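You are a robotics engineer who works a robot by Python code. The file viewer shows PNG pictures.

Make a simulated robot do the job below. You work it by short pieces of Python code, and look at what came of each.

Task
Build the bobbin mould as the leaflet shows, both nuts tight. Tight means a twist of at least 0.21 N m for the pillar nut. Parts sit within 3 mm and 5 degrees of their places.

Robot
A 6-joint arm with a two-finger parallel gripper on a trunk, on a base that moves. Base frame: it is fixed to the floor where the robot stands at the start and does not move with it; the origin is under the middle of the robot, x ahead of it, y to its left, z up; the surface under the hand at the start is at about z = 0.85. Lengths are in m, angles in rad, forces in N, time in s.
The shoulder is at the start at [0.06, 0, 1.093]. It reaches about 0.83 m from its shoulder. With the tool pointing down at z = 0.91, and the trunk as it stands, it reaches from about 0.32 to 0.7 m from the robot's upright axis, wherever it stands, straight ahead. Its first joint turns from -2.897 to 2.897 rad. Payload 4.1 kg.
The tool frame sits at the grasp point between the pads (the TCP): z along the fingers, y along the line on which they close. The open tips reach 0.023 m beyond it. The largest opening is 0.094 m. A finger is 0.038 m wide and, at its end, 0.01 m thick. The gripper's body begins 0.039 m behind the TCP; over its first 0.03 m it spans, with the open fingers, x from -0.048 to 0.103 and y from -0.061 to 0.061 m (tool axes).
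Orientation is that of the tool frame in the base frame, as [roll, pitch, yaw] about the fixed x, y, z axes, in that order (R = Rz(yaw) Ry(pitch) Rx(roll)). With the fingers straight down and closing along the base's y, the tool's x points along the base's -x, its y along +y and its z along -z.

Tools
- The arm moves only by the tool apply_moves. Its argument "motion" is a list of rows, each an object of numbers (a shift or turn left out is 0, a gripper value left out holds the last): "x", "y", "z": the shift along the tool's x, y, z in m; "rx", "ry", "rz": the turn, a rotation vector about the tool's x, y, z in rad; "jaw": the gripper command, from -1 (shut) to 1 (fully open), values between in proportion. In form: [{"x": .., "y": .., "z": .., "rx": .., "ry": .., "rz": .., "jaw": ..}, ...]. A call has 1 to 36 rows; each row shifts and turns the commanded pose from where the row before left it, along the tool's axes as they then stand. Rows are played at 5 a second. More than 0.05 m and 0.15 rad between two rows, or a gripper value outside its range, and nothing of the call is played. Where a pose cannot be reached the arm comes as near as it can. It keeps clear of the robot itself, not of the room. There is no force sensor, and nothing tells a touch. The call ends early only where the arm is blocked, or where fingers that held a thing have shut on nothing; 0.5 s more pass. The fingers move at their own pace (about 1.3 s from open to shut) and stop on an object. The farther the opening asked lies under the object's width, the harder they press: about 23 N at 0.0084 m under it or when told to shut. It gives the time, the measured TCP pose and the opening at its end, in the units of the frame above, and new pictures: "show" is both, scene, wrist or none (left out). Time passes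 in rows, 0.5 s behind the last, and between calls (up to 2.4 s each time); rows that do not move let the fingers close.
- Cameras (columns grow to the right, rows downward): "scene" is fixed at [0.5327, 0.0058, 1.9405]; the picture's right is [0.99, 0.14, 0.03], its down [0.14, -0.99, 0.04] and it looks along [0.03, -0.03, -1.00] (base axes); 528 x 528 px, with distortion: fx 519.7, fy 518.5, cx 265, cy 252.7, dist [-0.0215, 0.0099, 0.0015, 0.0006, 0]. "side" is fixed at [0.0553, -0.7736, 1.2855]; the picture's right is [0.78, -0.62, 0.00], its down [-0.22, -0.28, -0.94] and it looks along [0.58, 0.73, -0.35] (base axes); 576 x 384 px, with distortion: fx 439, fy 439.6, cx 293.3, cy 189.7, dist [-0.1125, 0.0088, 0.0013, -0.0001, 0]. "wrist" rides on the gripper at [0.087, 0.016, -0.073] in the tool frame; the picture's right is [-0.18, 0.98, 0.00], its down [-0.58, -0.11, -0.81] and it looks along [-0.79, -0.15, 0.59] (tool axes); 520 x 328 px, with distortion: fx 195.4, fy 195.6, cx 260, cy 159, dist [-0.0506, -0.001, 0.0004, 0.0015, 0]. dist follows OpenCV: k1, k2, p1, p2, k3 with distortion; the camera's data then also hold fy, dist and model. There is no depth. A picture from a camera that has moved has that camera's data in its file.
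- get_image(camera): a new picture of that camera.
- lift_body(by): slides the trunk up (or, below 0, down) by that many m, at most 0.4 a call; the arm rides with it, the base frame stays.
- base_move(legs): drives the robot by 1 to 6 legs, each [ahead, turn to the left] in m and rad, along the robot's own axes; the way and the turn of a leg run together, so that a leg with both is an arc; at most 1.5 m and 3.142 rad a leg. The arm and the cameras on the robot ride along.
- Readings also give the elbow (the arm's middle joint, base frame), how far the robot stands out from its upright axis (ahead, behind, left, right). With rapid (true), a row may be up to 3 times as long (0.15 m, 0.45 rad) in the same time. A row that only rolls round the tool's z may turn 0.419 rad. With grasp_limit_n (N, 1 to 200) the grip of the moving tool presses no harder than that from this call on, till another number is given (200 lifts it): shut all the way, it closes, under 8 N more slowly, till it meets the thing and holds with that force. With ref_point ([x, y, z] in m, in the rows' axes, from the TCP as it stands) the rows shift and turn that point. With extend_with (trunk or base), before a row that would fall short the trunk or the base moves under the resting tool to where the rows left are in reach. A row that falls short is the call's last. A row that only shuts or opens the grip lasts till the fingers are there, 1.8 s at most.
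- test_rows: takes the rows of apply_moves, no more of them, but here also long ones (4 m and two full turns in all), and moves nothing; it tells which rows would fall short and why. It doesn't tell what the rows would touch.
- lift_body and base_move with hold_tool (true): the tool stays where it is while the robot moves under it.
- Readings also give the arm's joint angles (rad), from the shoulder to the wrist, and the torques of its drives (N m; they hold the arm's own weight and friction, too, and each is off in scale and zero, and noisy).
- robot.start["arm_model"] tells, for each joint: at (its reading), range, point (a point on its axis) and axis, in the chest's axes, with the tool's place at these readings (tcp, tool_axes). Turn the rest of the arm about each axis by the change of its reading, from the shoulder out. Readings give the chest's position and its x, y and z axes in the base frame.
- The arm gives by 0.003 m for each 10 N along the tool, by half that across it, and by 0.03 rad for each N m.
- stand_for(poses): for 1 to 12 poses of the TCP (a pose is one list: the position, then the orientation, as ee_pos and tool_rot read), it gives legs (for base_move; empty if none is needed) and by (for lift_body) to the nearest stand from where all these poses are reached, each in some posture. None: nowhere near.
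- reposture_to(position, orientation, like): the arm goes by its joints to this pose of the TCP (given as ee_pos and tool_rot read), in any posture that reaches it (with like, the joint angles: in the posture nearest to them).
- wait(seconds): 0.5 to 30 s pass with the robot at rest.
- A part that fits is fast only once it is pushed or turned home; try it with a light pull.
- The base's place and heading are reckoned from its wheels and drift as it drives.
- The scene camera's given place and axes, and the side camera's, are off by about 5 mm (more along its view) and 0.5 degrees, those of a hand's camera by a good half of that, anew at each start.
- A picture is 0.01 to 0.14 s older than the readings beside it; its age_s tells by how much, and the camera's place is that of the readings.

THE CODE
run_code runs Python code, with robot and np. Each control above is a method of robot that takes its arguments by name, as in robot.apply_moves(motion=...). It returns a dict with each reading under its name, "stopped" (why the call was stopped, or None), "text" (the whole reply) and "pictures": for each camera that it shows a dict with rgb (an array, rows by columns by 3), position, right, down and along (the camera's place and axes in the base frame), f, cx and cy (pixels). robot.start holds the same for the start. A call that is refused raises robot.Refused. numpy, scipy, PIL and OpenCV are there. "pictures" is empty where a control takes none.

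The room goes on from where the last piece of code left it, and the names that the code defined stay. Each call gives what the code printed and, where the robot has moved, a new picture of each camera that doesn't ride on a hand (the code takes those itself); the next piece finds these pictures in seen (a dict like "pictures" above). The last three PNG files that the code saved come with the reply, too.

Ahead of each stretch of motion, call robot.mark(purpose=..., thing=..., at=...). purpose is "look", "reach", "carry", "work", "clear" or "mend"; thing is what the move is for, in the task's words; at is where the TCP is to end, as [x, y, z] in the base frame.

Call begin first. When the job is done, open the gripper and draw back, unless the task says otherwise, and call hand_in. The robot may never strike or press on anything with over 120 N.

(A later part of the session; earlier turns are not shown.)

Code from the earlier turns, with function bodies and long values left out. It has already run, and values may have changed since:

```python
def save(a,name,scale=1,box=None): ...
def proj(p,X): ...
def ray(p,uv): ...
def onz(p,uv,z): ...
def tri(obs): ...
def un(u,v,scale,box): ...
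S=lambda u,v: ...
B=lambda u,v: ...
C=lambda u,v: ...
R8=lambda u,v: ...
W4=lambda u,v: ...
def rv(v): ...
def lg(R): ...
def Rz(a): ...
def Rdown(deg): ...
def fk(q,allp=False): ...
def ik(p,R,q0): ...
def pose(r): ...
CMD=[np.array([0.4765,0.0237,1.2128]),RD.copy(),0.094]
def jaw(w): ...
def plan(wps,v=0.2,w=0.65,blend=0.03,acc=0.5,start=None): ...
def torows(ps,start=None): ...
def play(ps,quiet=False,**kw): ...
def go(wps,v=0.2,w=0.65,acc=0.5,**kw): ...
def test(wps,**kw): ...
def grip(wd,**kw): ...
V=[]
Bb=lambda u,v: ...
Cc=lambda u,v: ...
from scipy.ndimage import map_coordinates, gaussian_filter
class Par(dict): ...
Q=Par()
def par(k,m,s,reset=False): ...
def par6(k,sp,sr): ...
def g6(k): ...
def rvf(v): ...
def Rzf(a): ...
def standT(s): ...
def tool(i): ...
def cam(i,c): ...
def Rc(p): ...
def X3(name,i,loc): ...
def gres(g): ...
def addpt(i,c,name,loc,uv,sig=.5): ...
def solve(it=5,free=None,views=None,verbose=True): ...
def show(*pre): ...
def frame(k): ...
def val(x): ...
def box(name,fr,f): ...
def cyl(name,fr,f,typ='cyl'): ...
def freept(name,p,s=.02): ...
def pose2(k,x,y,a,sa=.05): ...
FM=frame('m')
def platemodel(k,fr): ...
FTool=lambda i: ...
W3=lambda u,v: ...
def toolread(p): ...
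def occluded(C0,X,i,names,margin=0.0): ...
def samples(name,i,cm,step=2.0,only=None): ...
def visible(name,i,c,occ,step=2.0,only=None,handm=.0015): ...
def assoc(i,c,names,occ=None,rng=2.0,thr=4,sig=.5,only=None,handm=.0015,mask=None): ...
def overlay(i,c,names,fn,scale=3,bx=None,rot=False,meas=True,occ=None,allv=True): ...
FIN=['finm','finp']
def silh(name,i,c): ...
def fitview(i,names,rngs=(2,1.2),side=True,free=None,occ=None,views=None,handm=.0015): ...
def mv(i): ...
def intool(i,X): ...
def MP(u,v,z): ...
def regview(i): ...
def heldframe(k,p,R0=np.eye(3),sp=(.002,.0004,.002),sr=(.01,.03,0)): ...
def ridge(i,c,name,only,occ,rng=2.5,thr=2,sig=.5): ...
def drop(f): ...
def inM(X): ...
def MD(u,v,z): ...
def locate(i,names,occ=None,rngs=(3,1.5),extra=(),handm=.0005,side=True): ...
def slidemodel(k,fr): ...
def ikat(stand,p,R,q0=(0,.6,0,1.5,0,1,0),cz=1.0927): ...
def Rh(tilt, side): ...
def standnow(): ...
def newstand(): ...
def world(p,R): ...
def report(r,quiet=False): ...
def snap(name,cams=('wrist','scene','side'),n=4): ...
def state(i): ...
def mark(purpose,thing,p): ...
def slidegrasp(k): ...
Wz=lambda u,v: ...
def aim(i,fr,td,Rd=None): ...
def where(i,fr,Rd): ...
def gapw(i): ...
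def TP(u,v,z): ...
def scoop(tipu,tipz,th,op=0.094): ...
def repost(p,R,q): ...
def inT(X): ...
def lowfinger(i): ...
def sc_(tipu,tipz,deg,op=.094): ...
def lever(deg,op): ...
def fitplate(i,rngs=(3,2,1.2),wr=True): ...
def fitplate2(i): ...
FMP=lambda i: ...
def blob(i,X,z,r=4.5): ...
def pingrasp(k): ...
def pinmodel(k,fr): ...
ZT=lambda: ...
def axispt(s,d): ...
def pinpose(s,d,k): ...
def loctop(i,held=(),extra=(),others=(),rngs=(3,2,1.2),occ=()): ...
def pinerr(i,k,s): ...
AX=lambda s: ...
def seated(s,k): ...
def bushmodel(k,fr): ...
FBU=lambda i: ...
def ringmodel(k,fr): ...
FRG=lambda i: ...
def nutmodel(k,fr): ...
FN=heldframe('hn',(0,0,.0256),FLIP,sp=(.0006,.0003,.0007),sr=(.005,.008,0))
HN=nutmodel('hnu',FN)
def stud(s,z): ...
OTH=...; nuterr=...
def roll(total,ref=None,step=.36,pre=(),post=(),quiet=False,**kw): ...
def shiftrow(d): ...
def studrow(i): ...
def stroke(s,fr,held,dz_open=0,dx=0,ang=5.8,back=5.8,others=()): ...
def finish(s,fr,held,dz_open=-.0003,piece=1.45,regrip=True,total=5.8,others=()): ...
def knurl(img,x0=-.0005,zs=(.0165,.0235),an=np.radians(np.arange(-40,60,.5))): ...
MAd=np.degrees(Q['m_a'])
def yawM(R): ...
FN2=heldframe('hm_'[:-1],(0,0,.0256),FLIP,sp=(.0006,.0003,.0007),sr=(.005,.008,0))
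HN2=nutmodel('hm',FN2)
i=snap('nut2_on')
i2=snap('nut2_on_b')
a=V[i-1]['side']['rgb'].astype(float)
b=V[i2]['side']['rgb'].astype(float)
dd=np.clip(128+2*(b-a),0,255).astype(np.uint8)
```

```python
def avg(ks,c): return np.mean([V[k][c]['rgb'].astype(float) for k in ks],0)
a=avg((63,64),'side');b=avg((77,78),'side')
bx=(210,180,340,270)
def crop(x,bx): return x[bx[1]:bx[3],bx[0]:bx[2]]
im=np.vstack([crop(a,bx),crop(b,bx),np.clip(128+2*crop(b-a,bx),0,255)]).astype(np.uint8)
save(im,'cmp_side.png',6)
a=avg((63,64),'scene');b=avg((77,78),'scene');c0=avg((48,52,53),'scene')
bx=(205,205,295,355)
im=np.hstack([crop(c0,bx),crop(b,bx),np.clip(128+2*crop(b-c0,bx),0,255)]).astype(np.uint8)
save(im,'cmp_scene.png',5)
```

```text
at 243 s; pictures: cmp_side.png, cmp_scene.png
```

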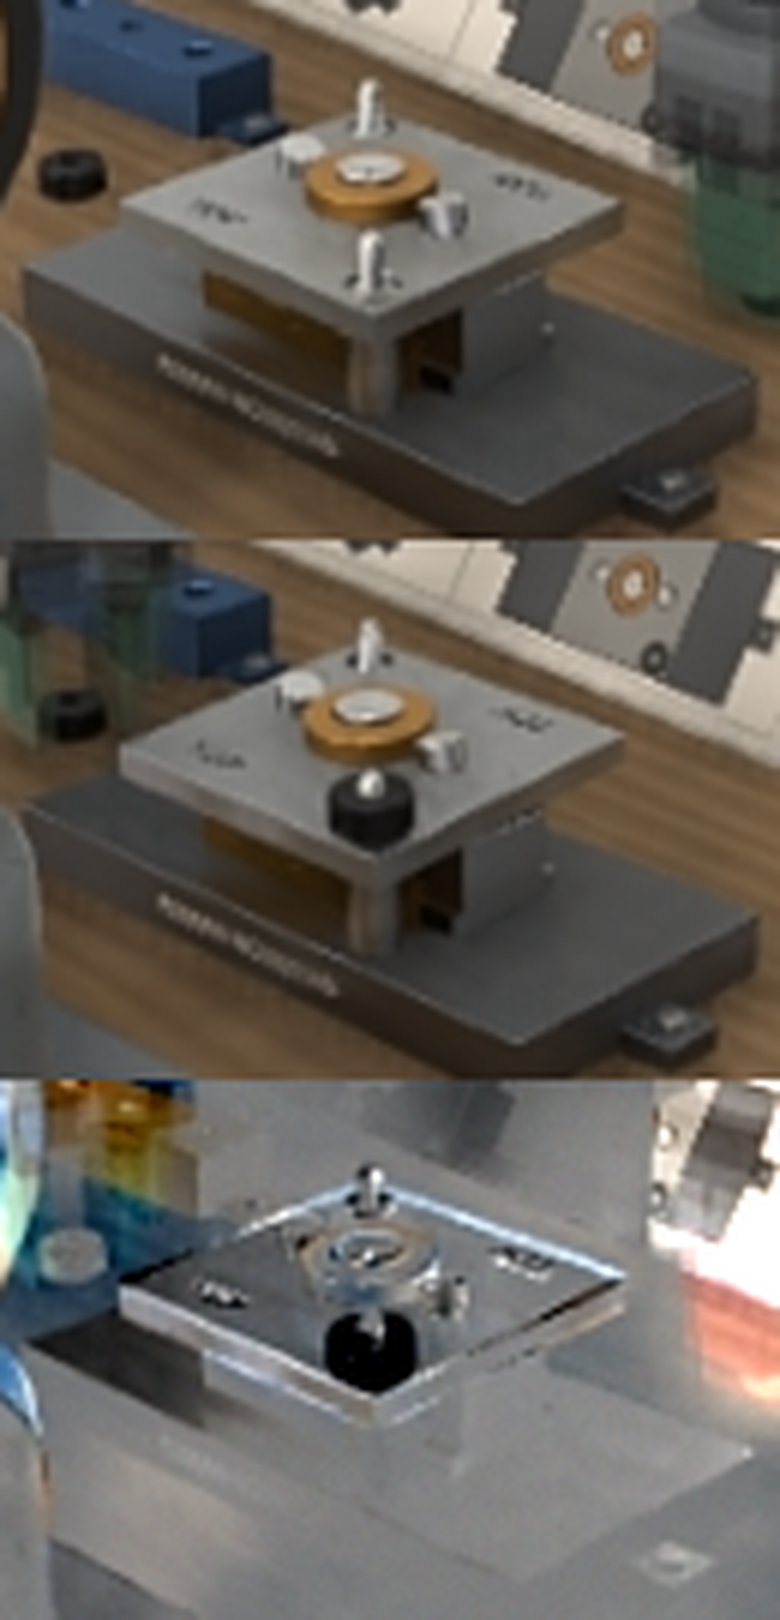

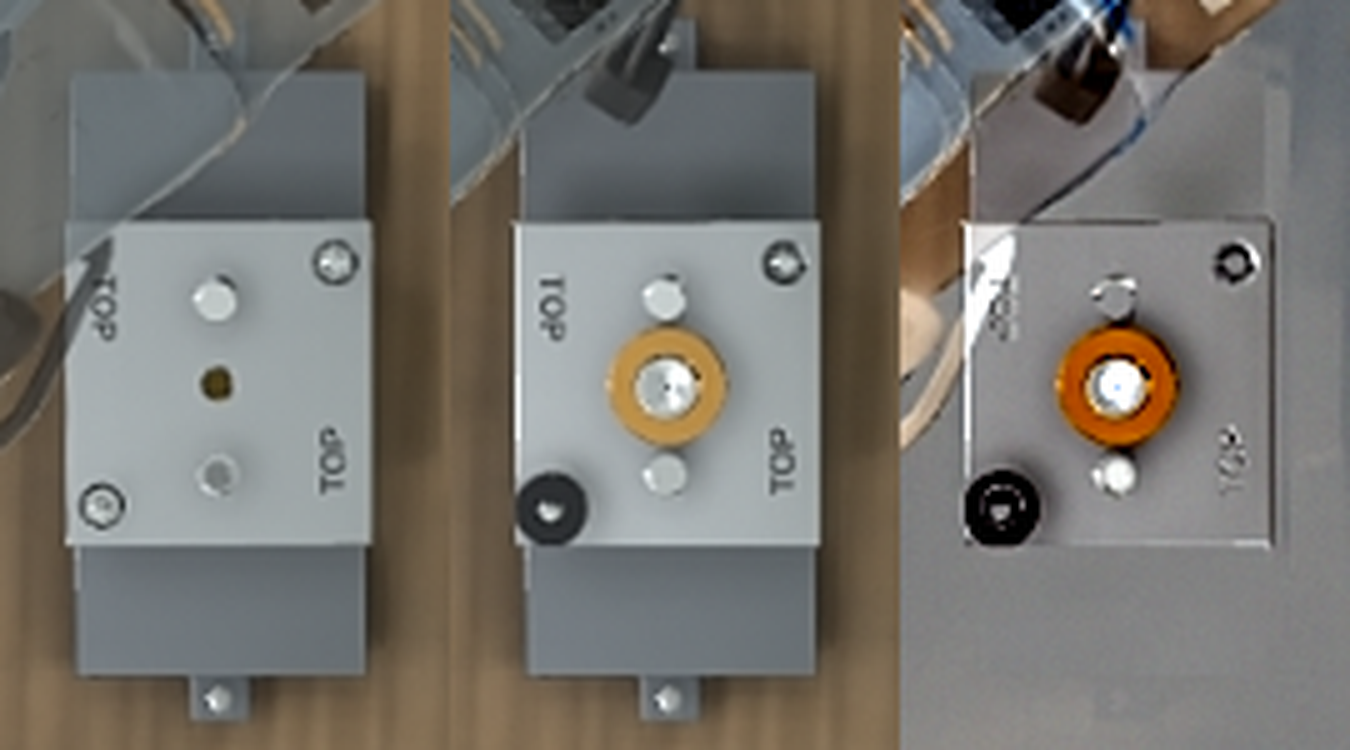

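```python
def FT(i):
    e=g6(f'pt{i}_');R,t=FM(0);return R@rvf(e[3:]),t+R@(e[:3]+[0,0,Q['mp_z']])
box('tpl',FT,lambda i:((-Q['tp_hu'],-Q['tp_hv'],0),(Q['tp_hu'],Q['tp_hv'],Q['tp_t'])))
def regplate(i,init=None):
    for j,s in enumerate((.0004,.0004,.002,.05,.05,.003)):
        par(f'pt{i}_{j}',0,s,True)
        if init is not None: Q[f'pt{i}_{j}']=init[j]
def platefit(i,init=None,cams=('side',)):
    regplate(i,init)
    for rng in (2,1.5,1):
        for c in cams: assoc(i,c,['tpl'],['tpl']+OTH,rng=rng,only=silh('tpl',i,c))
        solve(3,views=[i],free=lambda k:k.startswith(f'pt{i}_'),verbose=False)
    e=g6(f'pt{i}_');zz=lambda u,v:(e[2]+e[3]*v-e[4]*u)*1e3
    print(i,V[i]['name'],(e*1e3).round(1),'at studs near %.1f far %.1f; u=-20: %.1f, u=+20: %.1f'%(zz(-.046,-.048),zz(.046,.048),zz(-.02,0),zz(.02,0)))
for k in [37,38,39,40,48,52,58,60,62,63,64,65,66,69,70,71,72,73,74,75,76,77,78,79,80]: platefit(k)
overlay(77,'side',['tpl','base','sll','slr','studn','studf'],'d.png',8,(210,180,340,270),meas=False)
overlay(63,'side',['tpl','base','sll','slr','studn','studf'],'d0.png',8,(210,180,340,270),meas=False)
```

```text
37 after_plate [-0.   0.1  0.5 -0.7  1.1  0.2] at studs near 0.6 far 0.4; u=-20: 0.5, u=+20: 0.5
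38 stand3 [-0.   0.   0.5 -0.3  0.9 -0. ] at studs near 0.5 far 0.4; u=-20: 0.5, u=+20: 0.5
39 ap2_at [-0.   0.1  0.5 -1.1  0.7 -0.1] at studs near 0.6 far 0.4; u=-20: 0.5, u=+20: 0.5
40 ap2_grip [-0.   0.1  0.5 -1.   0.6 -0. ] at studs near 0.6 far 0.4; u=-20: 0.5, u=+20: 0.5
48 ap1_at [-0.   0.   0.5 -0.2  1.4  0. ] at studs near 0.6 far 0.4; u=-20: 0.5, u=+20: 0.5
52 bush_at [ 0.   0.   0.4 -1.2  1.  -0.1] at studs near 0.6 far 0.3; u=-20: 0.5, u=+20: 0.4
58 ring_pre [-0.   0.1  0.4  0.5  0.2  0.2] at studs near 0.4 far 0.4; u=-20: 0.4, u=+20: 0.4
60 ring_hover [-0.   0.1  0.5 -0.8 -0.   0. ] at studs near 0.5 far 0.4; u=-20: 0.5, u=+20: 0.5
62 ring_in2 [-0.   0.1  0.5 -1.1 -0.7  0. ] at studs near 0.5 far 0.5; u=-20: 0.5, u=+20: 0.5
63 nut1_pre [-0.1  0.1  0.5  0.1  0.3  0.1] at studs near 0.5 far 0.4; u=-20: 0.5, u=+20: 0.5
64 nut1_grip [-0.1  0.1  0.5 -0.2 -0.2  0. ] at studs near 0.5 far 0.5; u=-20: 0.5, u=+20: 0.5
65 nut1_hover [-0.   0.1  0.5 -0.7 -0.2 -0. ] at studs near 0.5 far 0.4; u=-20: 0.5, u=+20: 0.5
66 nut1_on [-0.1  0.1  0.5 -0.9 -0.3 -0.1] at studs near 0.5 far 0.5; u=-20: 0.5, u=+20: 0.5
69 nut1_on [-0.   0.1  0.5 -0.6 -0.1 -0.2] at studs near 0.5 far 0.5; u=-20: 0.5, u=+20: 0.5
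70 nut1_t [-0.1  0.1  0.5 -1.1 -0.1 -0.2] at studs near 0.5 far 0.4; u=-20: 0.5, u=+20: 0.5
71 nut1_t [-0.1  0.1  0.5 -1.2 -0.1 -0.1] at studs near 0.5 far 0.4; u=-20: 0.5, u=+20: 0.5
72 nut_t [-0.   0.1  0.5 -1.  -0.1 -0.1] at studs near 0.5 far 0.5; u=-20: 0.5, u=+20: 0.5
73 nut_t [-0.1  0.1  0.5 -0.8 -0.6 -0.2] at studs near 0.5 far 0.5; u=-20: 0.5, u=+20: 0.5
74 nut_t [-0.1  0.1  0.5 -1.4 -0.1 -0.2] at studs near 0.5 far 0.4; u=-20: 0.5, u=+20: 0.5
75 nut_f [  0.1  -0.    1.1   1.2 -27.5  -0. ] at studs near -0.2 far 2.4; u=-20: 0.6, u=+20: 1.7
76 before_nut2 [  0.    0.    1.2   0.2 -43.6   0.1] at studs near -0.8 far 3.3; u=-20: 0.4, u=+20: 2.1
77 nut2_pre [  0.1  -0.    1.3   0.2 -44.7   0.1] at studs near -0.8 far 3.4; u=-20: 0.4, u=+20: 2.2
78 nut2_grip [  0.1  -0.    1.3   0.5 -44.7   0.1] at studs near -0.8 far 3.4; u=-20: 0.4, u=+20: 2.2
79 nut2_hover [  0.    0.    1.3   1.3 -44.9   0. ] at studs near -0.8 far 3.5; u=-20: 0.5, u=+20: 2.2
80 nut2_on [  0.    0.    1.3   1.4 -44.8   0.2] at studs near -0.8 far 3.4; u=-20: 0.4, u=+20: 2.2
at 243 s; pictures: d.png, d0.png
```

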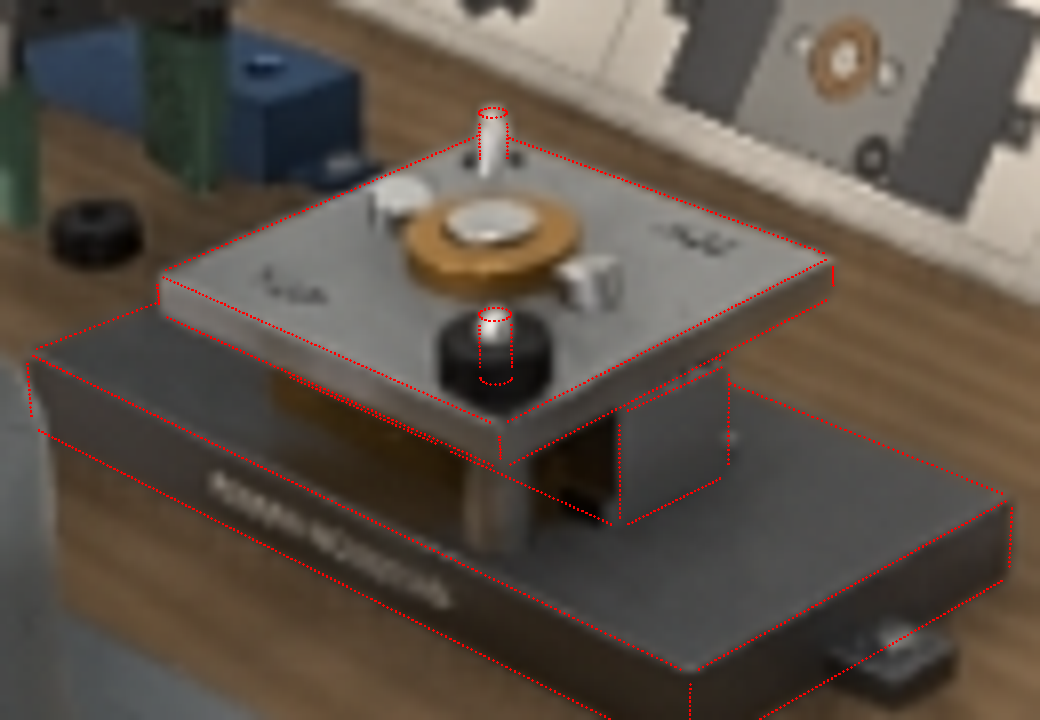

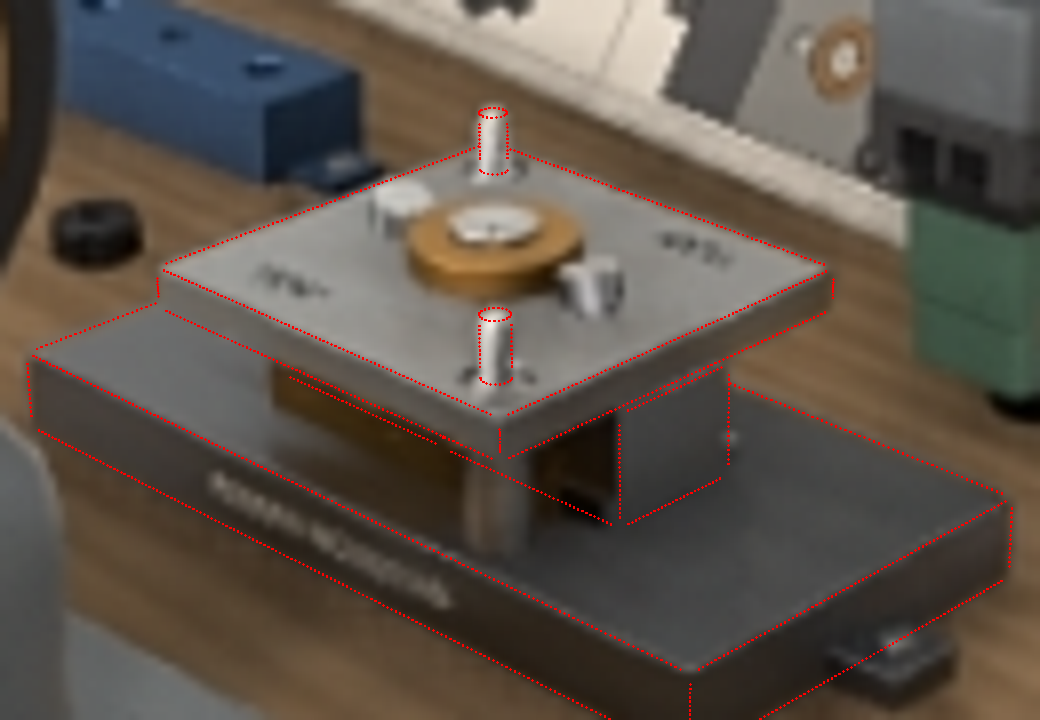

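```python
PT=[g6('pt80_')]
def loc2(i,held=(),fr=None,s=1,fit=None):
    platefit(i,PT[0]);PT[0]=g6(f'pt{i}_')
    oc=['tpl','base']+OTH+list(held)
    for rng in (3,2,1.2):
        assoc(i,'wrist',FIN+(list(held) if fit else []),oc,rng=rng,handm=.0003)
        for n in('tpl','base'): assoc(i,'wrist',[n],oc,rng=rng,only=silh(n,i,'wrist'))
        assoc(i,'side',FIN,oc,rng=1.2,only=['0-+','0++','+0+','-0+'])
        solve(3,views=[i],free=lambda k:k.startswith((f'v{i}_',)+((fit,) if fit else ())),verbose=False)
    state(i)
    if fit: print('held',(g6(fit)*1e3).round(1))
    if fr: return nuterr(i,fr,s)
def kn(i):
    Ns,c,_=knurl(V[i]['wrist']['rgb']);j=list(Ns).index(44);print('knurl',Ns[np.abs(c).argmax()],np.abs(c[j]).round(1),np.degrees(np.angle(c[j])).round())
loc2(79,HN2,FN2,1,'hm_');loc2(80,HN2,FN2,1,'hm_');kn(79);kn(80)
mark('work','second nut',stud(1,ZT()+.0255))
r=roll(5.7,ref=[Q['hm_0'],0,0],step=.39)
i=snap('nut2_t');e=loc2(i,HN2,FN2,1,'hm_');kn(i)
overlay(i,'wrist',['tpl','base']+HN2,'w.png',3,(130,0,390,200),meas=False)
```

```text
79 nut2_hover [  0.    0.    1.3   1.6 -44.8   0. ] at studs near -0.8 far 3.5; u=-20: 0.4, u=+20: 2.2
view 79 nut2_hover tool uvz [ 48.3  48.5 114.4] minus cmd [ 2.2  0.5 -0.7] [-2.5  4.1 -4. ] corr [ 1.7  0.9 -0.7 -0.8  2.9 -3.6]
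held [-0.9  0.2 25.   1.4  4.5  0. ]
nut du,dv,gap [ 1.24  0.15 22.48] tilt [-0.2  0.6]
80 nut2_on [  0.    0.    1.3   1.  -44.7   0.2] at studs near -0.8 far 3.4; u=-20: 0.4, u=+20: 2.2
view 80 nut2_on tool uvz [46.8 48.2 98.5] minus cmd [1.8 0.5 1.5] [ 0.1 -3.1  0.2] corr [ 0.1 -0.3 -1.2  0.9  1.9  2. ]
held [-0.7  0.1 26.3 -1.3  3.9  0. ]
nut du,dv,gap [0.12 0.12 5.21] tilt [-7.2  0.8]
knurl 37 29.0 -73.0
knurl 43 44.2 44.0
t 247.2 uvz [47.5 47.1 98.1] err mm [ 2.6 -0.9  1.2] rot mrad [-0.9 -6.   4.3] open 0.0269 stopped None
   q [-0.431, 0.408, 0.0, 2.059, -0.002, 0.668, 2.873] tau [0.71, -15.29, 1.18, -3.34, 0.04, 0.58, 0.08] chest z 1.0937
82 nut2_t [  0.    0.    1.3   1.1 -44.9   0.3] at studs near -0.8 far 3.4; u=-20: 0.4, u=+20: 2.2
view 82 nut2_t tool uvz [47.3 48.6 98.1] minus cmd [2.5 0.5 1.1] [ 3.9 -6.3  1.4] corr [-0.3 -0.3  0.7  3.3  0.2 -1.8]
held [-0.6  0.1 25.8  0.1 -2.5  0. ]
nut du,dv,gap [0.99 0.27 5.34] tilt [-4.3 -2.3]
knurl 43 32.8 53.0
at 247 s; pictures: scene, side, w.png
```

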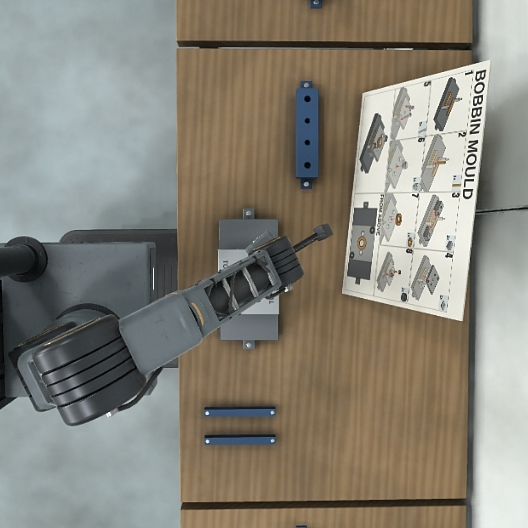

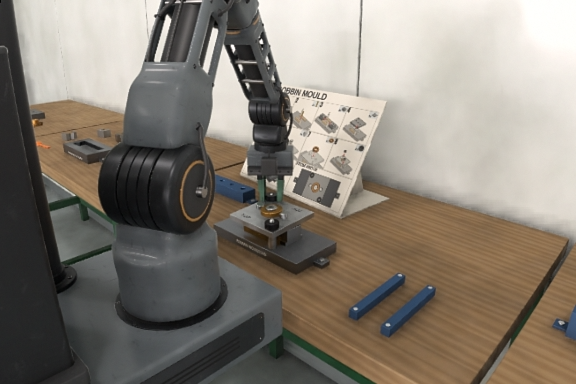

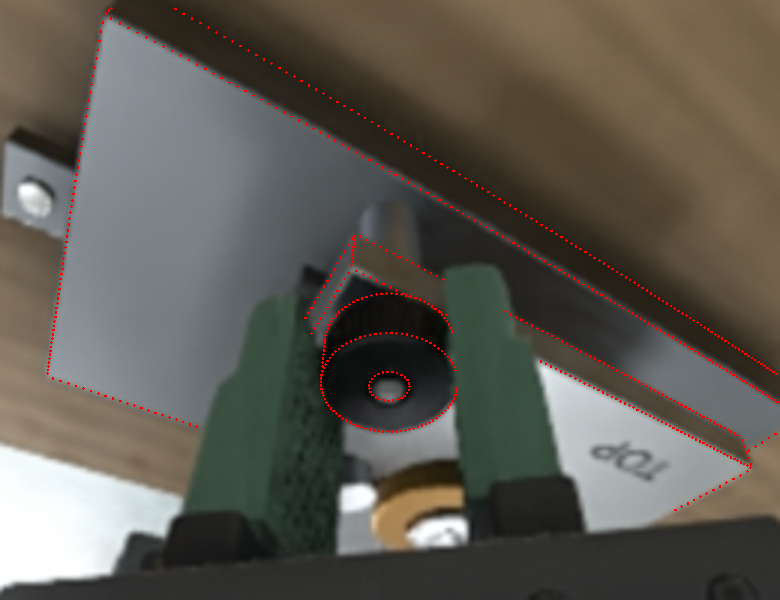

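```python
def zoomrow(ks,fn,bx=(228,90,292,152),sc=6,gain=1.8,cols=3):
    ims=[np.clip(crop(V[k]['wrist']['rgb'].astype(float),bx)*gain,0,255) for k in ks]
    while len(ims)%cols: ims.append(ims[0]*0)
    save(np.vstack([np.hstack(ims[j:j+cols]) for j in range(0,len(ims),cols)]).astype(np.uint8),fn,sc)
zoomrow([79,80,82,65,66,69,70,72,73],'z.png')
for k in (65,66,67,68,69,70,71,72,73,74,75,76,79,80,82):
    r_=V[k]['r'];print(k,V[k]['name'],r_['t'],'cmd',(inM(V[k]['cmd'][0])[0]*1e3).round(1),'tool',(inM(tool(k)[0])[0]*1e3).round(1),'q7',r_['joint angles'][6],r_['joint torques'])
```

```text
65 nut1_hover 182.2 cmd [-45.4 -48.3 115.1] tool [-46.1 -49.  114.7] q7 -2.815 [0.47, -10.3, 1.29, -7.6, 0.14, -0.08, 0.08]
66 nut1_on 183.5 cmd [-44.7 -47.5 106.1] tool [-45.1 -48.6 106.7] q7 -2.815 [0.42, -11.54, 1.12, -6.92, 0.08, -0.1, 0.06]
67 nut1_on 184.2 cmd [-44.7 -47.2 102.6] tool [-45.2 -48.8 102.2] q7 -2.815 [1.03, -11.52, 1.14, -8.07, 0.09, -0.42, 0.04]
68 nut1_on 185.0 cmd [-44.7 -47.2  99.1] tool [-45.8 -48.9  98.3] q7 -2.813 [0.58, -11.66, 1.12, -9.36, 0.08, -0.53, 0.09]
69 nut1_on 185.6 cmd [-44.7 -47.2  95.6] tool [-45.8 -48.9  98.3] q7 -2.813 [0.84, -8.01, 1.14, -6.42, 0.06, -0.7, 0.09]
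70 nut1_t 188.0 cmd [-46.6 -47.5  96.1] tool [-46.9 -48.   97.3] q7 0.04 [0.53, -9.77, 1.13, -4.12, 0.32, -0.06, 0.06]
71 nut1_t 190.2 cmd [-45.3 -47.   96.1] tool [-45.9 -47.9  97.2] q7 2.892 [0.52, -10.98, 1.16, -6.46, 0.24, -0.15, 0.06]
72 nut_t 199.2 cmd [-45.9 -47.3  96.5] tool [-45.7 -47.8  95.4] q7 2.897 [0.1, -11.64, 1.16, -7.42, 0.42, -0.02, 0.03]
73 nut_t 207.8 cmd [-45.9 -47.3  95.3] tool [-44.5 -47.7  94.2] q7 2.896 [0.53, -11.98, 1.25, -5.51, 0.31, 0.26, 0.09]
74 nut_t 216.7 cmd [-45.9 -47.3  94.5] tool [-45.9 -47.9  93.2] q7 2.897 [-0.04, -12.37, 1.07, -7.56, 0.48, -0.09, 0.07]
75 nut_f 226.0 cmd [-45.9 -47.3  93.7] tool [-46.  -47.5  92.1] q7 1.431 [0.52, -11.41, 1.07, -6.45, 0.23, -0.08, 0.19]
76 before_nut2 228.7 cmd [-45.9 -47.3  93.7] tool [-45.1 -46.3  91.9] q7 2.323 [0.84, -14.15, 1.23, -8.21, 0.38, 0.17, 0.06]
79 nut2_hover 241.7 cmd [ 46.1  47.9 115.1] tool [ 48.3  48.5 114.4] q7 -2.824 [0.36, -17.5, 1.15, -8.15, 0.14, 0.01, 0.07]
80 nut2_on 243.4 cmd [45.  47.7 97. ] tool [46.8 48.2 98.5] q7 -2.826 [1.46, -14.15, 1.16, -3.74, 0.05, 0.29, -0.02]
82 nut2_t 247.2 cmd [44.8 48.1 97. ] tool [47.3 48.6 98.1] q7 2.873 [0.71, -15.29, 1.18, -3.34, 0.04, 0.58, 0.08]
at 247 s; pictures: z.png
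```

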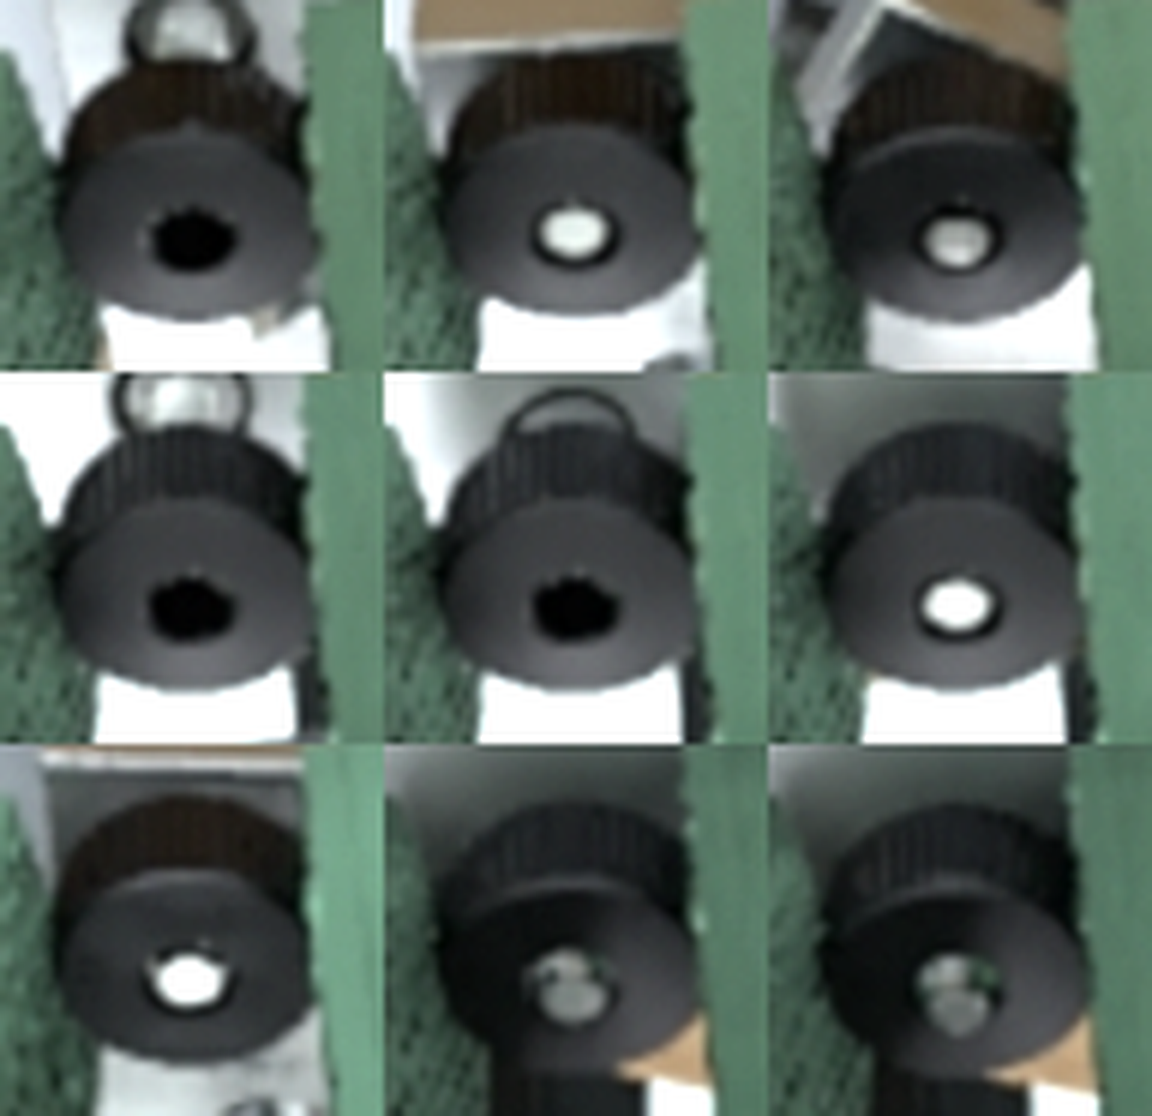

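```python
def stroke2(s,fr,held,key,dz_open=0,dx=0,ang=5.8,back=5.8,pieces=1):
    a=shiftrow(np.array([0,0,dz_open]));a['x']+=dx
    roll(-back,pre=[{'jaw':jaw(.036)}]+([a] if abs(dz_open)+abs(dx)>0 else []),step=.41,quiet=True)
    pre=[{'jaw':-1.},shiftrow(np.array([0,0,-.0006*ang/5.8]))]
    for k in range(pieces):
        r=roll(ang/pieces,pre=pre,step=.39);pre=[]
        if r['stopped'] or abs(r['joint torques'][6]-.05)>.12: break
    i=snap('nut_t');e=loc2(i,held,fr,s,key);kn(i)
    return i,e,r
i,e,r=stroke2(1,FN2,HN2,'hm_',dz_open=.0009,dx=-.0008,back=5.77)
zoomrow([80,82,i],'z.png')
```

```text
t 255.9 uvz [43.3 46.5 96.6] err mm [-0.9 -1.  -0.6] rot mrad [-2.9 -3.7  8.3] open 0.0265 stopped None
   q [-0.431, 0.405, 0.0, 2.068, -0.009, 0.665, 2.904] tau [-0.46, -16.38, 1.08, -7.32, 0.59, 0.16, 0.2] chest z 1.0937
83 nut_t [  0.    0.    1.3   1.1 -34.7   0. ] at studs near -0.4 far 2.9; u=-20: 0.6, u=+20: 2.0
view 83 nut_t tool uvz [44.9 47.  97.2] minus cmd [ 0.7 -0.6 -0.1] [-1.1 -5.5  8.1] corr [ 0.4 -0.7 -0.1  2.5  0.7  0.6]
held [ 0.7 -0.5 26.8 -1.7 17.4  0. ]
nut du,dv,gap [-0.75 -0.18  3.36] tilt [-20.   -8.6]
knurl 43 37.8 -144.0
at 256 s; pictures: scene, side, z.png
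```

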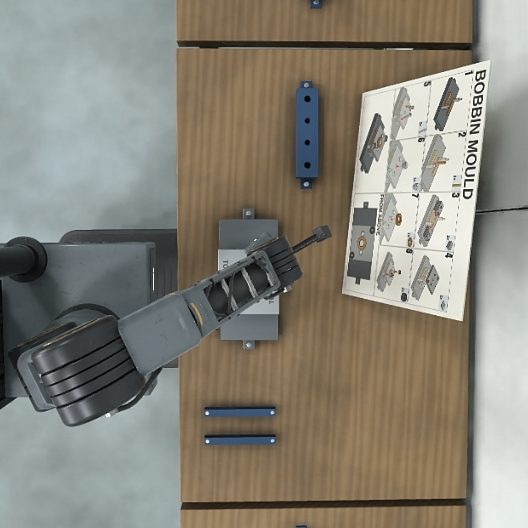

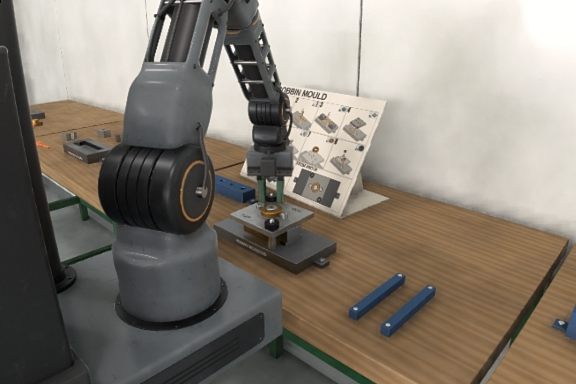

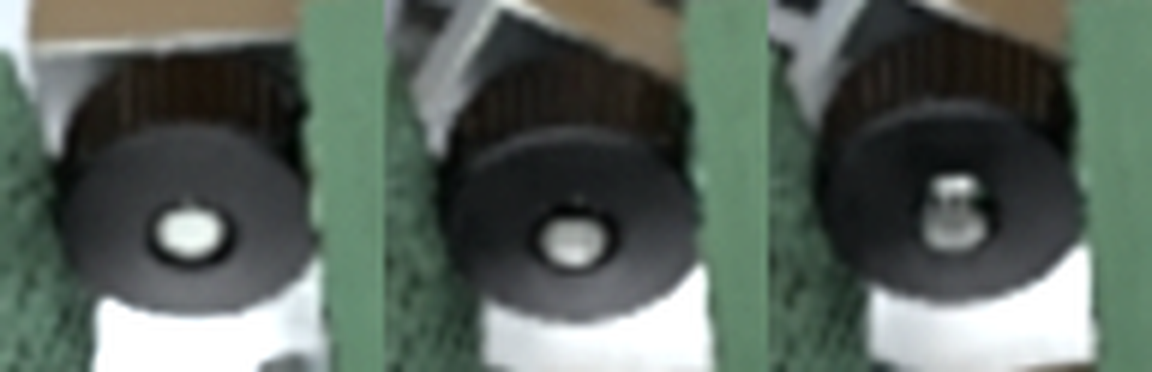

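```python
mark('mend','second nut',CMD[0])
r=roll(-4.4,pre=[shiftrow(np.array([0,0,.0005])+MD(.0005,0,0))],step=.39)
i=snap('nut2_back');e=loc2(i,HN2,FN2,1,'hm_');kn(i)
zoomrow([82,83,i],'z.png')
```

```text
t 259.0 uvz [45.7 49.5 98.6] err mm [1.  2.  0.9] rot mrad [ 2.9 -4.9 -7.5] open 0.0265 stopped None
   q [-0.433, 0.407, 0.0, 2.061, 0.003, 0.668, -1.491] tau [1.89, -16.89, 1.26, -5.27, -0.44, 0.46, 0.0] chest z 1.0932
84 nut2_back [  0.    0.    1.3   1.7 -43.2   0.1] at studs near -0.7 far 3.4; u=-20: 0.5, u=+20: 2.2
view 84 nut2_back tool uvz [45.8 49.1 98.2] minus cmd [1.  1.5 0.4] [ 3.2 -3.4 -7.8] corr [ 1.   0.5  0.5 -0.1 -1.2 -0.7]
held [ 0.7 -0.3 27.1 -0.3 -0.2  0. ]
nut du,dv,gap [0.32 0.67 4.14] tilt [-3.1 -3.3]
knurl 38 5.5 45.0
at 259 s; pictures: scene, side, z.png
```

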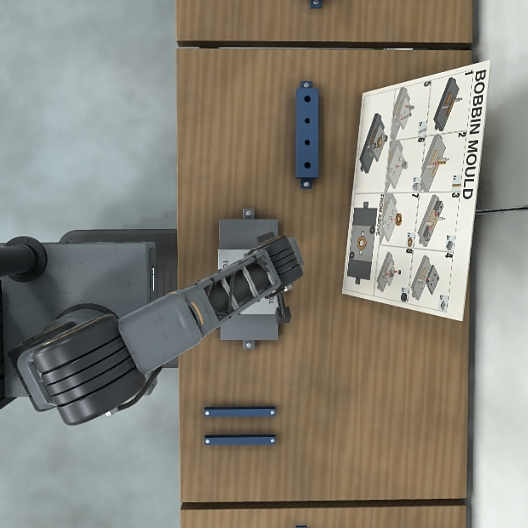

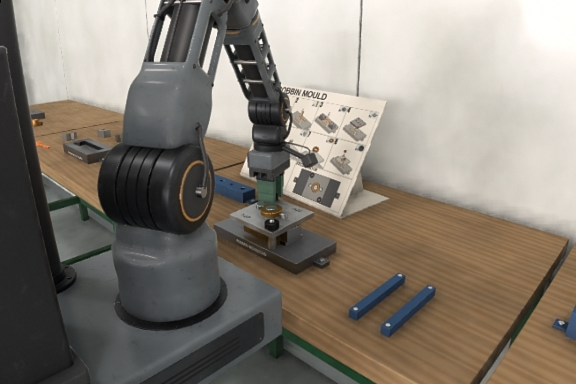

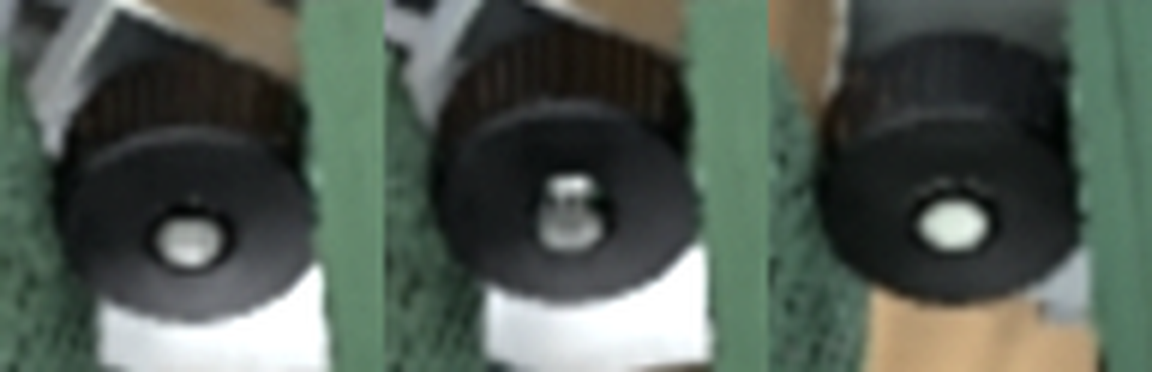

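```python
r=roll(-.7,step=.39,post=[{'jaw':jaw(.036)}],quiet=True)
y0=yawM(CMD[1]);y0=y0%360;print(y0)
p0=CMD[0].copy();PN=MP(-.0459,-.0473,.0930);PF=p0.copy()
wps=[(p0+[0,0,.028],Rdown(MAd+y0-35),None,.06),(MP(-.0459,-.0473,.124),Rdown(MAd+y0-130),.037),(PN,Rdown(MAd-20),.037,.05)]
test(wps,w=.72)
mark('mend','first nut',PN)
r=go(wps,w=.72,acc=.4)
i=snap('nut1_again');platefit(i,PT[0]);PT[0]=g6(f'pt{i}_')
par('n1z',0,.002,True);par('n2z',.004,.003,True)
FS1=lambda i:(FM(0)[0],stud(-1,ZT()+Q['n1z']));FS2=lambda i:(FM(0)[0],stud(1,ZT()+Q['n2z']))
SN1=nutmodel('sn1',FS1);SN2=nutmodel('sn2',FS2)
loc2(i,SN1);print('nut in tool',(intool(i,FS1(0)[1])*1e3).round(1))
overlay(i,'wrist',['tpl','base']+SN1,'w.png',3,(130,0,390,200),meas=False)
```

```text
150.90365890675804
24 every row is in reach
t 265.2 uvz [-46.2 -47.5  90.7] err mm [-0.3 -0.2 -2.3] rot mrad [-5.3  1.9 -1.9] open 0.0359 stopped None
   q [-0.257, 0.154, 0.0, 2.487, -0.005, 0.503, 0.618] tau [0.77, -11.73, 1.18, -5.7, 0.2, 0.04, 0.03] chest z 1.093
85 nut1_again [  0.    0.    1.3   1.  -42.7   0. ] at studs near -0.7 far 3.3; u=-20: 0.4, u=+20: 2.2
85 nut1_again [  0.    0.    1.3   1.1 -42.8   0. ] at studs near -0.7 far 3.3; u=-20: 0.5, u=+20: 2.2
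view 85 nut1_again tool uvz [-46.6 -47.5  90.9] minus cmd [-0.7 -0.2 -2.1] [-5.8 -2.6 -0.6] corr [ 0.2  0.  -1.  -2.6 -2.3  1.4]
nut in tool [[-0.6 -0.1 23.9]]
at 265 s; pictures: scene, side, w.png
```

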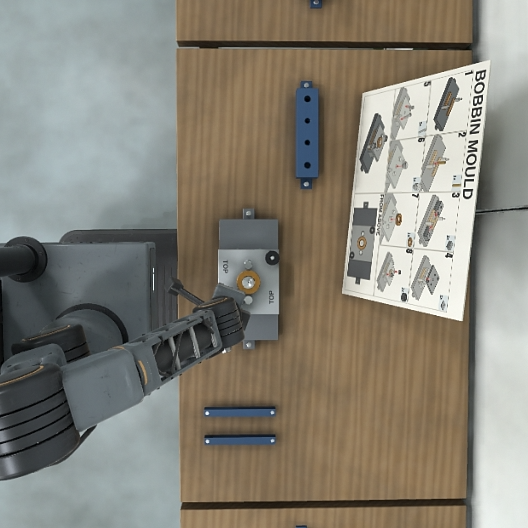

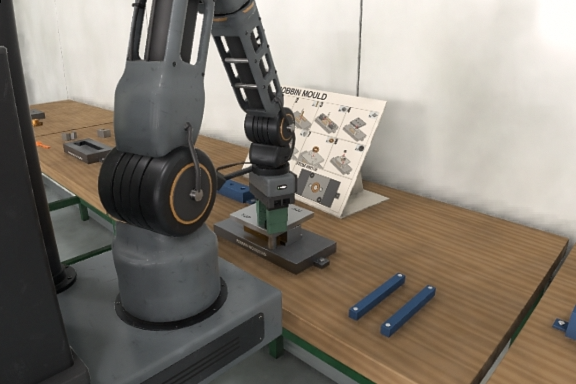

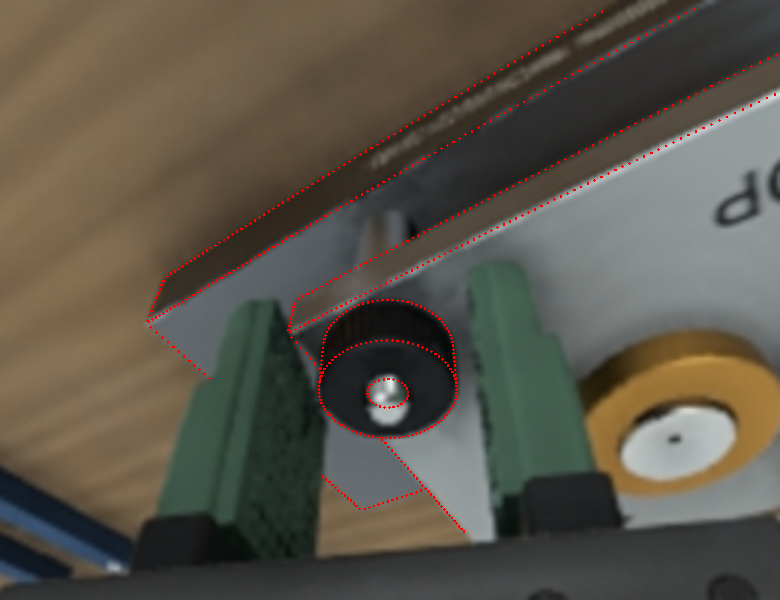

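```python
r=roll(-2.7,pre=[shiftrow(np.array([0,0,.0012])+MD(.0004,0,0)),{'jaw':-1.}],step=.36)
i=snap('nut1_slack');e=loc2(i,HN,FN,-1,'hn_');kn(i)
overlay(i,'wrist',['tpl','base']+HN,'w.png',3,(130,0,390,200),meas=False)
overlay(i,'side',['tpl'],'d.png',8,(210,180,340,270),meas=False)
```

```text
t 268.1 uvz [-46.6 -49.7  93.9] err mm [-1.1 -2.4 -0.3] rot mrad [ 2.5 -2.6  1.3] open 0.0271 stopped None
   q [-0.255, 0.141, 0.0, 2.489, 0.0, 0.506, -2.091] tau [0.23, -11.17, 1.19, -6.84, 0.42, -0.06, -0.02] chest z 1.0929
86 nut1_slack [-0.   0.1  0.6 -0.5 -3.9  0.1] at studs near 0.4 far 0.7; u=-20: 0.5, u=+20: 0.7
view 86 nut1_slack tool uvz [-45.5 -48.8  94.4] minus cmd [-0.  -1.5  0.2] [-0.5 -4.8  0.2] corr [ 0.8 -0.9  0.7 -2.6  0.3 -0.9]
held [-0.7 -0.  26.3 -0.6  1.6  0. ]
nut du,dv,gap [ 0.16 -0.41  1.17] tilt [-5.5  2. ]
knurl 43 23.5 31.0
at 268 s; pictures: scene, side, w.png, d.png
```

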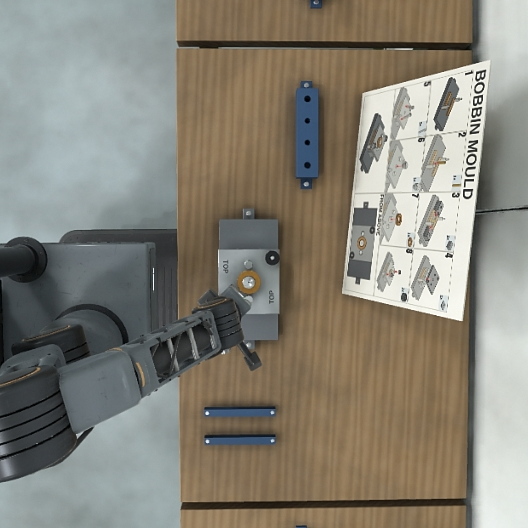

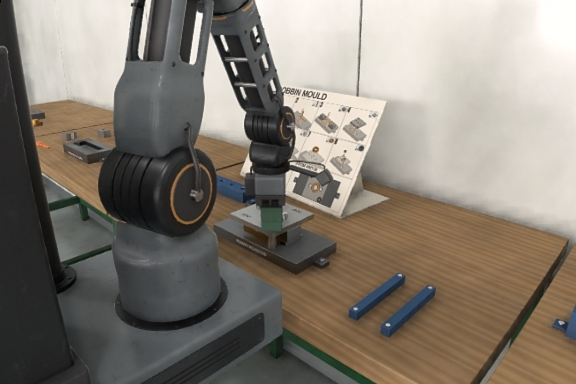

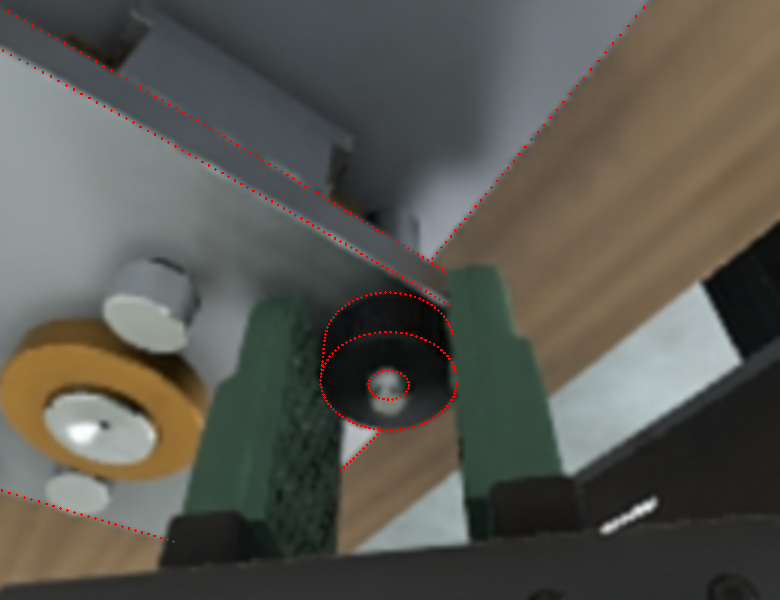

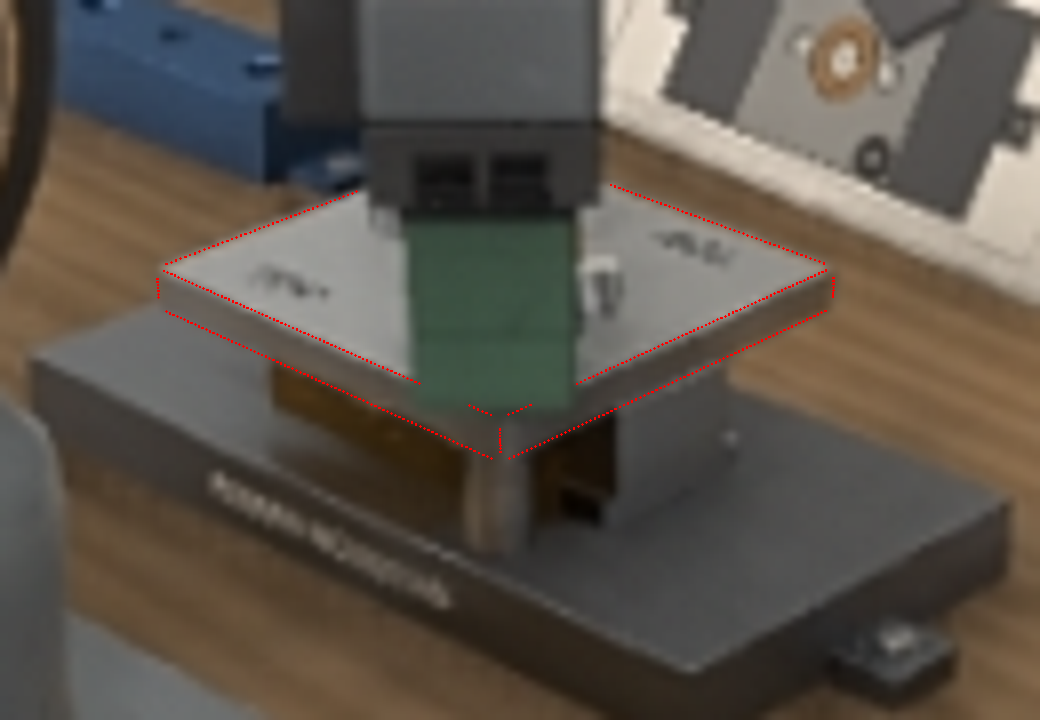

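```python
y0=yawM(CMD[1])%360;print(y0)
p0=CMD[0].copy();PF=MP(.0452,.0477,.0978)
wps=[(p0+[0,0,.031],Rdown(MAd+y0+10),None,.07),(MP(.0452,.0477,.126),Rdown(MAd+183),None,.16),(PF,Rdown(MAd+191),None,.05)]
mark('reach','second nut',PF)
CMD[2]=.036
ps=[(p0,CMD[1],.036)]+plan(wps,w=.72,acc=.4)
print(torows(ps)[:2])
print(robot.test_rows(motion=torows(ps))['text'])
```

```text
134.6986046853223
[{'x': 0.0, 'y': 0.0, 'z': 0.0, 'rx': 0.0, 'ry': 0.0, 'rz': 0.0}, {'x': -0.0, 'y': 0.0, 'z': -0.0035481, 'rx': 0.0, 'ry': 0.0, 'rz': -0.0199733}]
every row is in reach
at 268 s; pictures: scene, side
```

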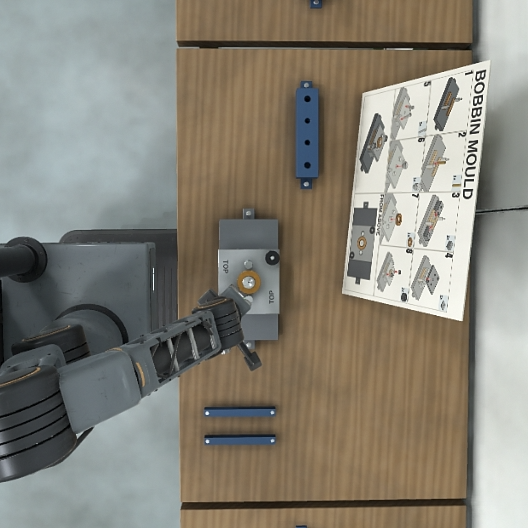

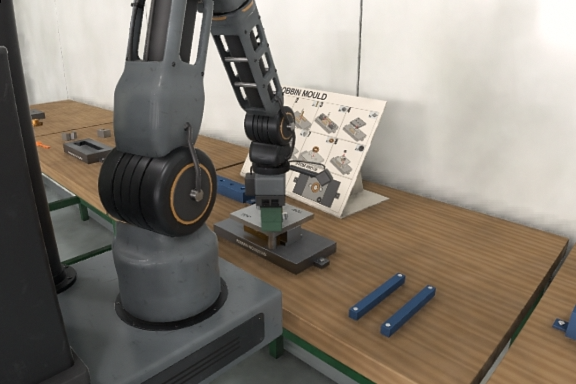

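```python
CMD[2]=0.
assert 'jaw' in torows(ps)[0]
r=play(ps)
i=snap('nut2_again');loc2(i,SN2);print('nut in tool',(intool(i,FS2(0)[1])*1e3).round(1))
overlay(i,'wrist',['tpl','base']+SN2+OTH,'w.png',3,(130,0,390,200),meas=False)
```

```text
t 271.5 uvz [44.8 46.5 96.5] err mm [-0.4 -1.2 -1.3] rot mrad [-0.8 -4.2 -3.3] open 0.036 stopped None
   q [-0.431, 0.408, 0.0, 2.065, -0.002, 0.667, -2.894] tau [0.6, -17.27, 1.26, -7.22, 0.07, -0.07, 0.1] chest z 1.0929
87 nut2_again [-0.   0.1  0.6  1.1 -3.2  0.2] at studs near 0.4 far 0.8; u=-20: 0.5, u=+20: 0.7
view 87 nut2_again tool uvz [45.3 47.5 96.2] minus cmd [ 0.1 -0.2 -1.6] [ 1.8  0.8 -2.7] corr [-0.6  0.7 -0.2  1.   4.  -0.4]
nut in tool [[ 0.8 -0.2 25.3]]
at 272 s; pictures: scene, side, w.png
```

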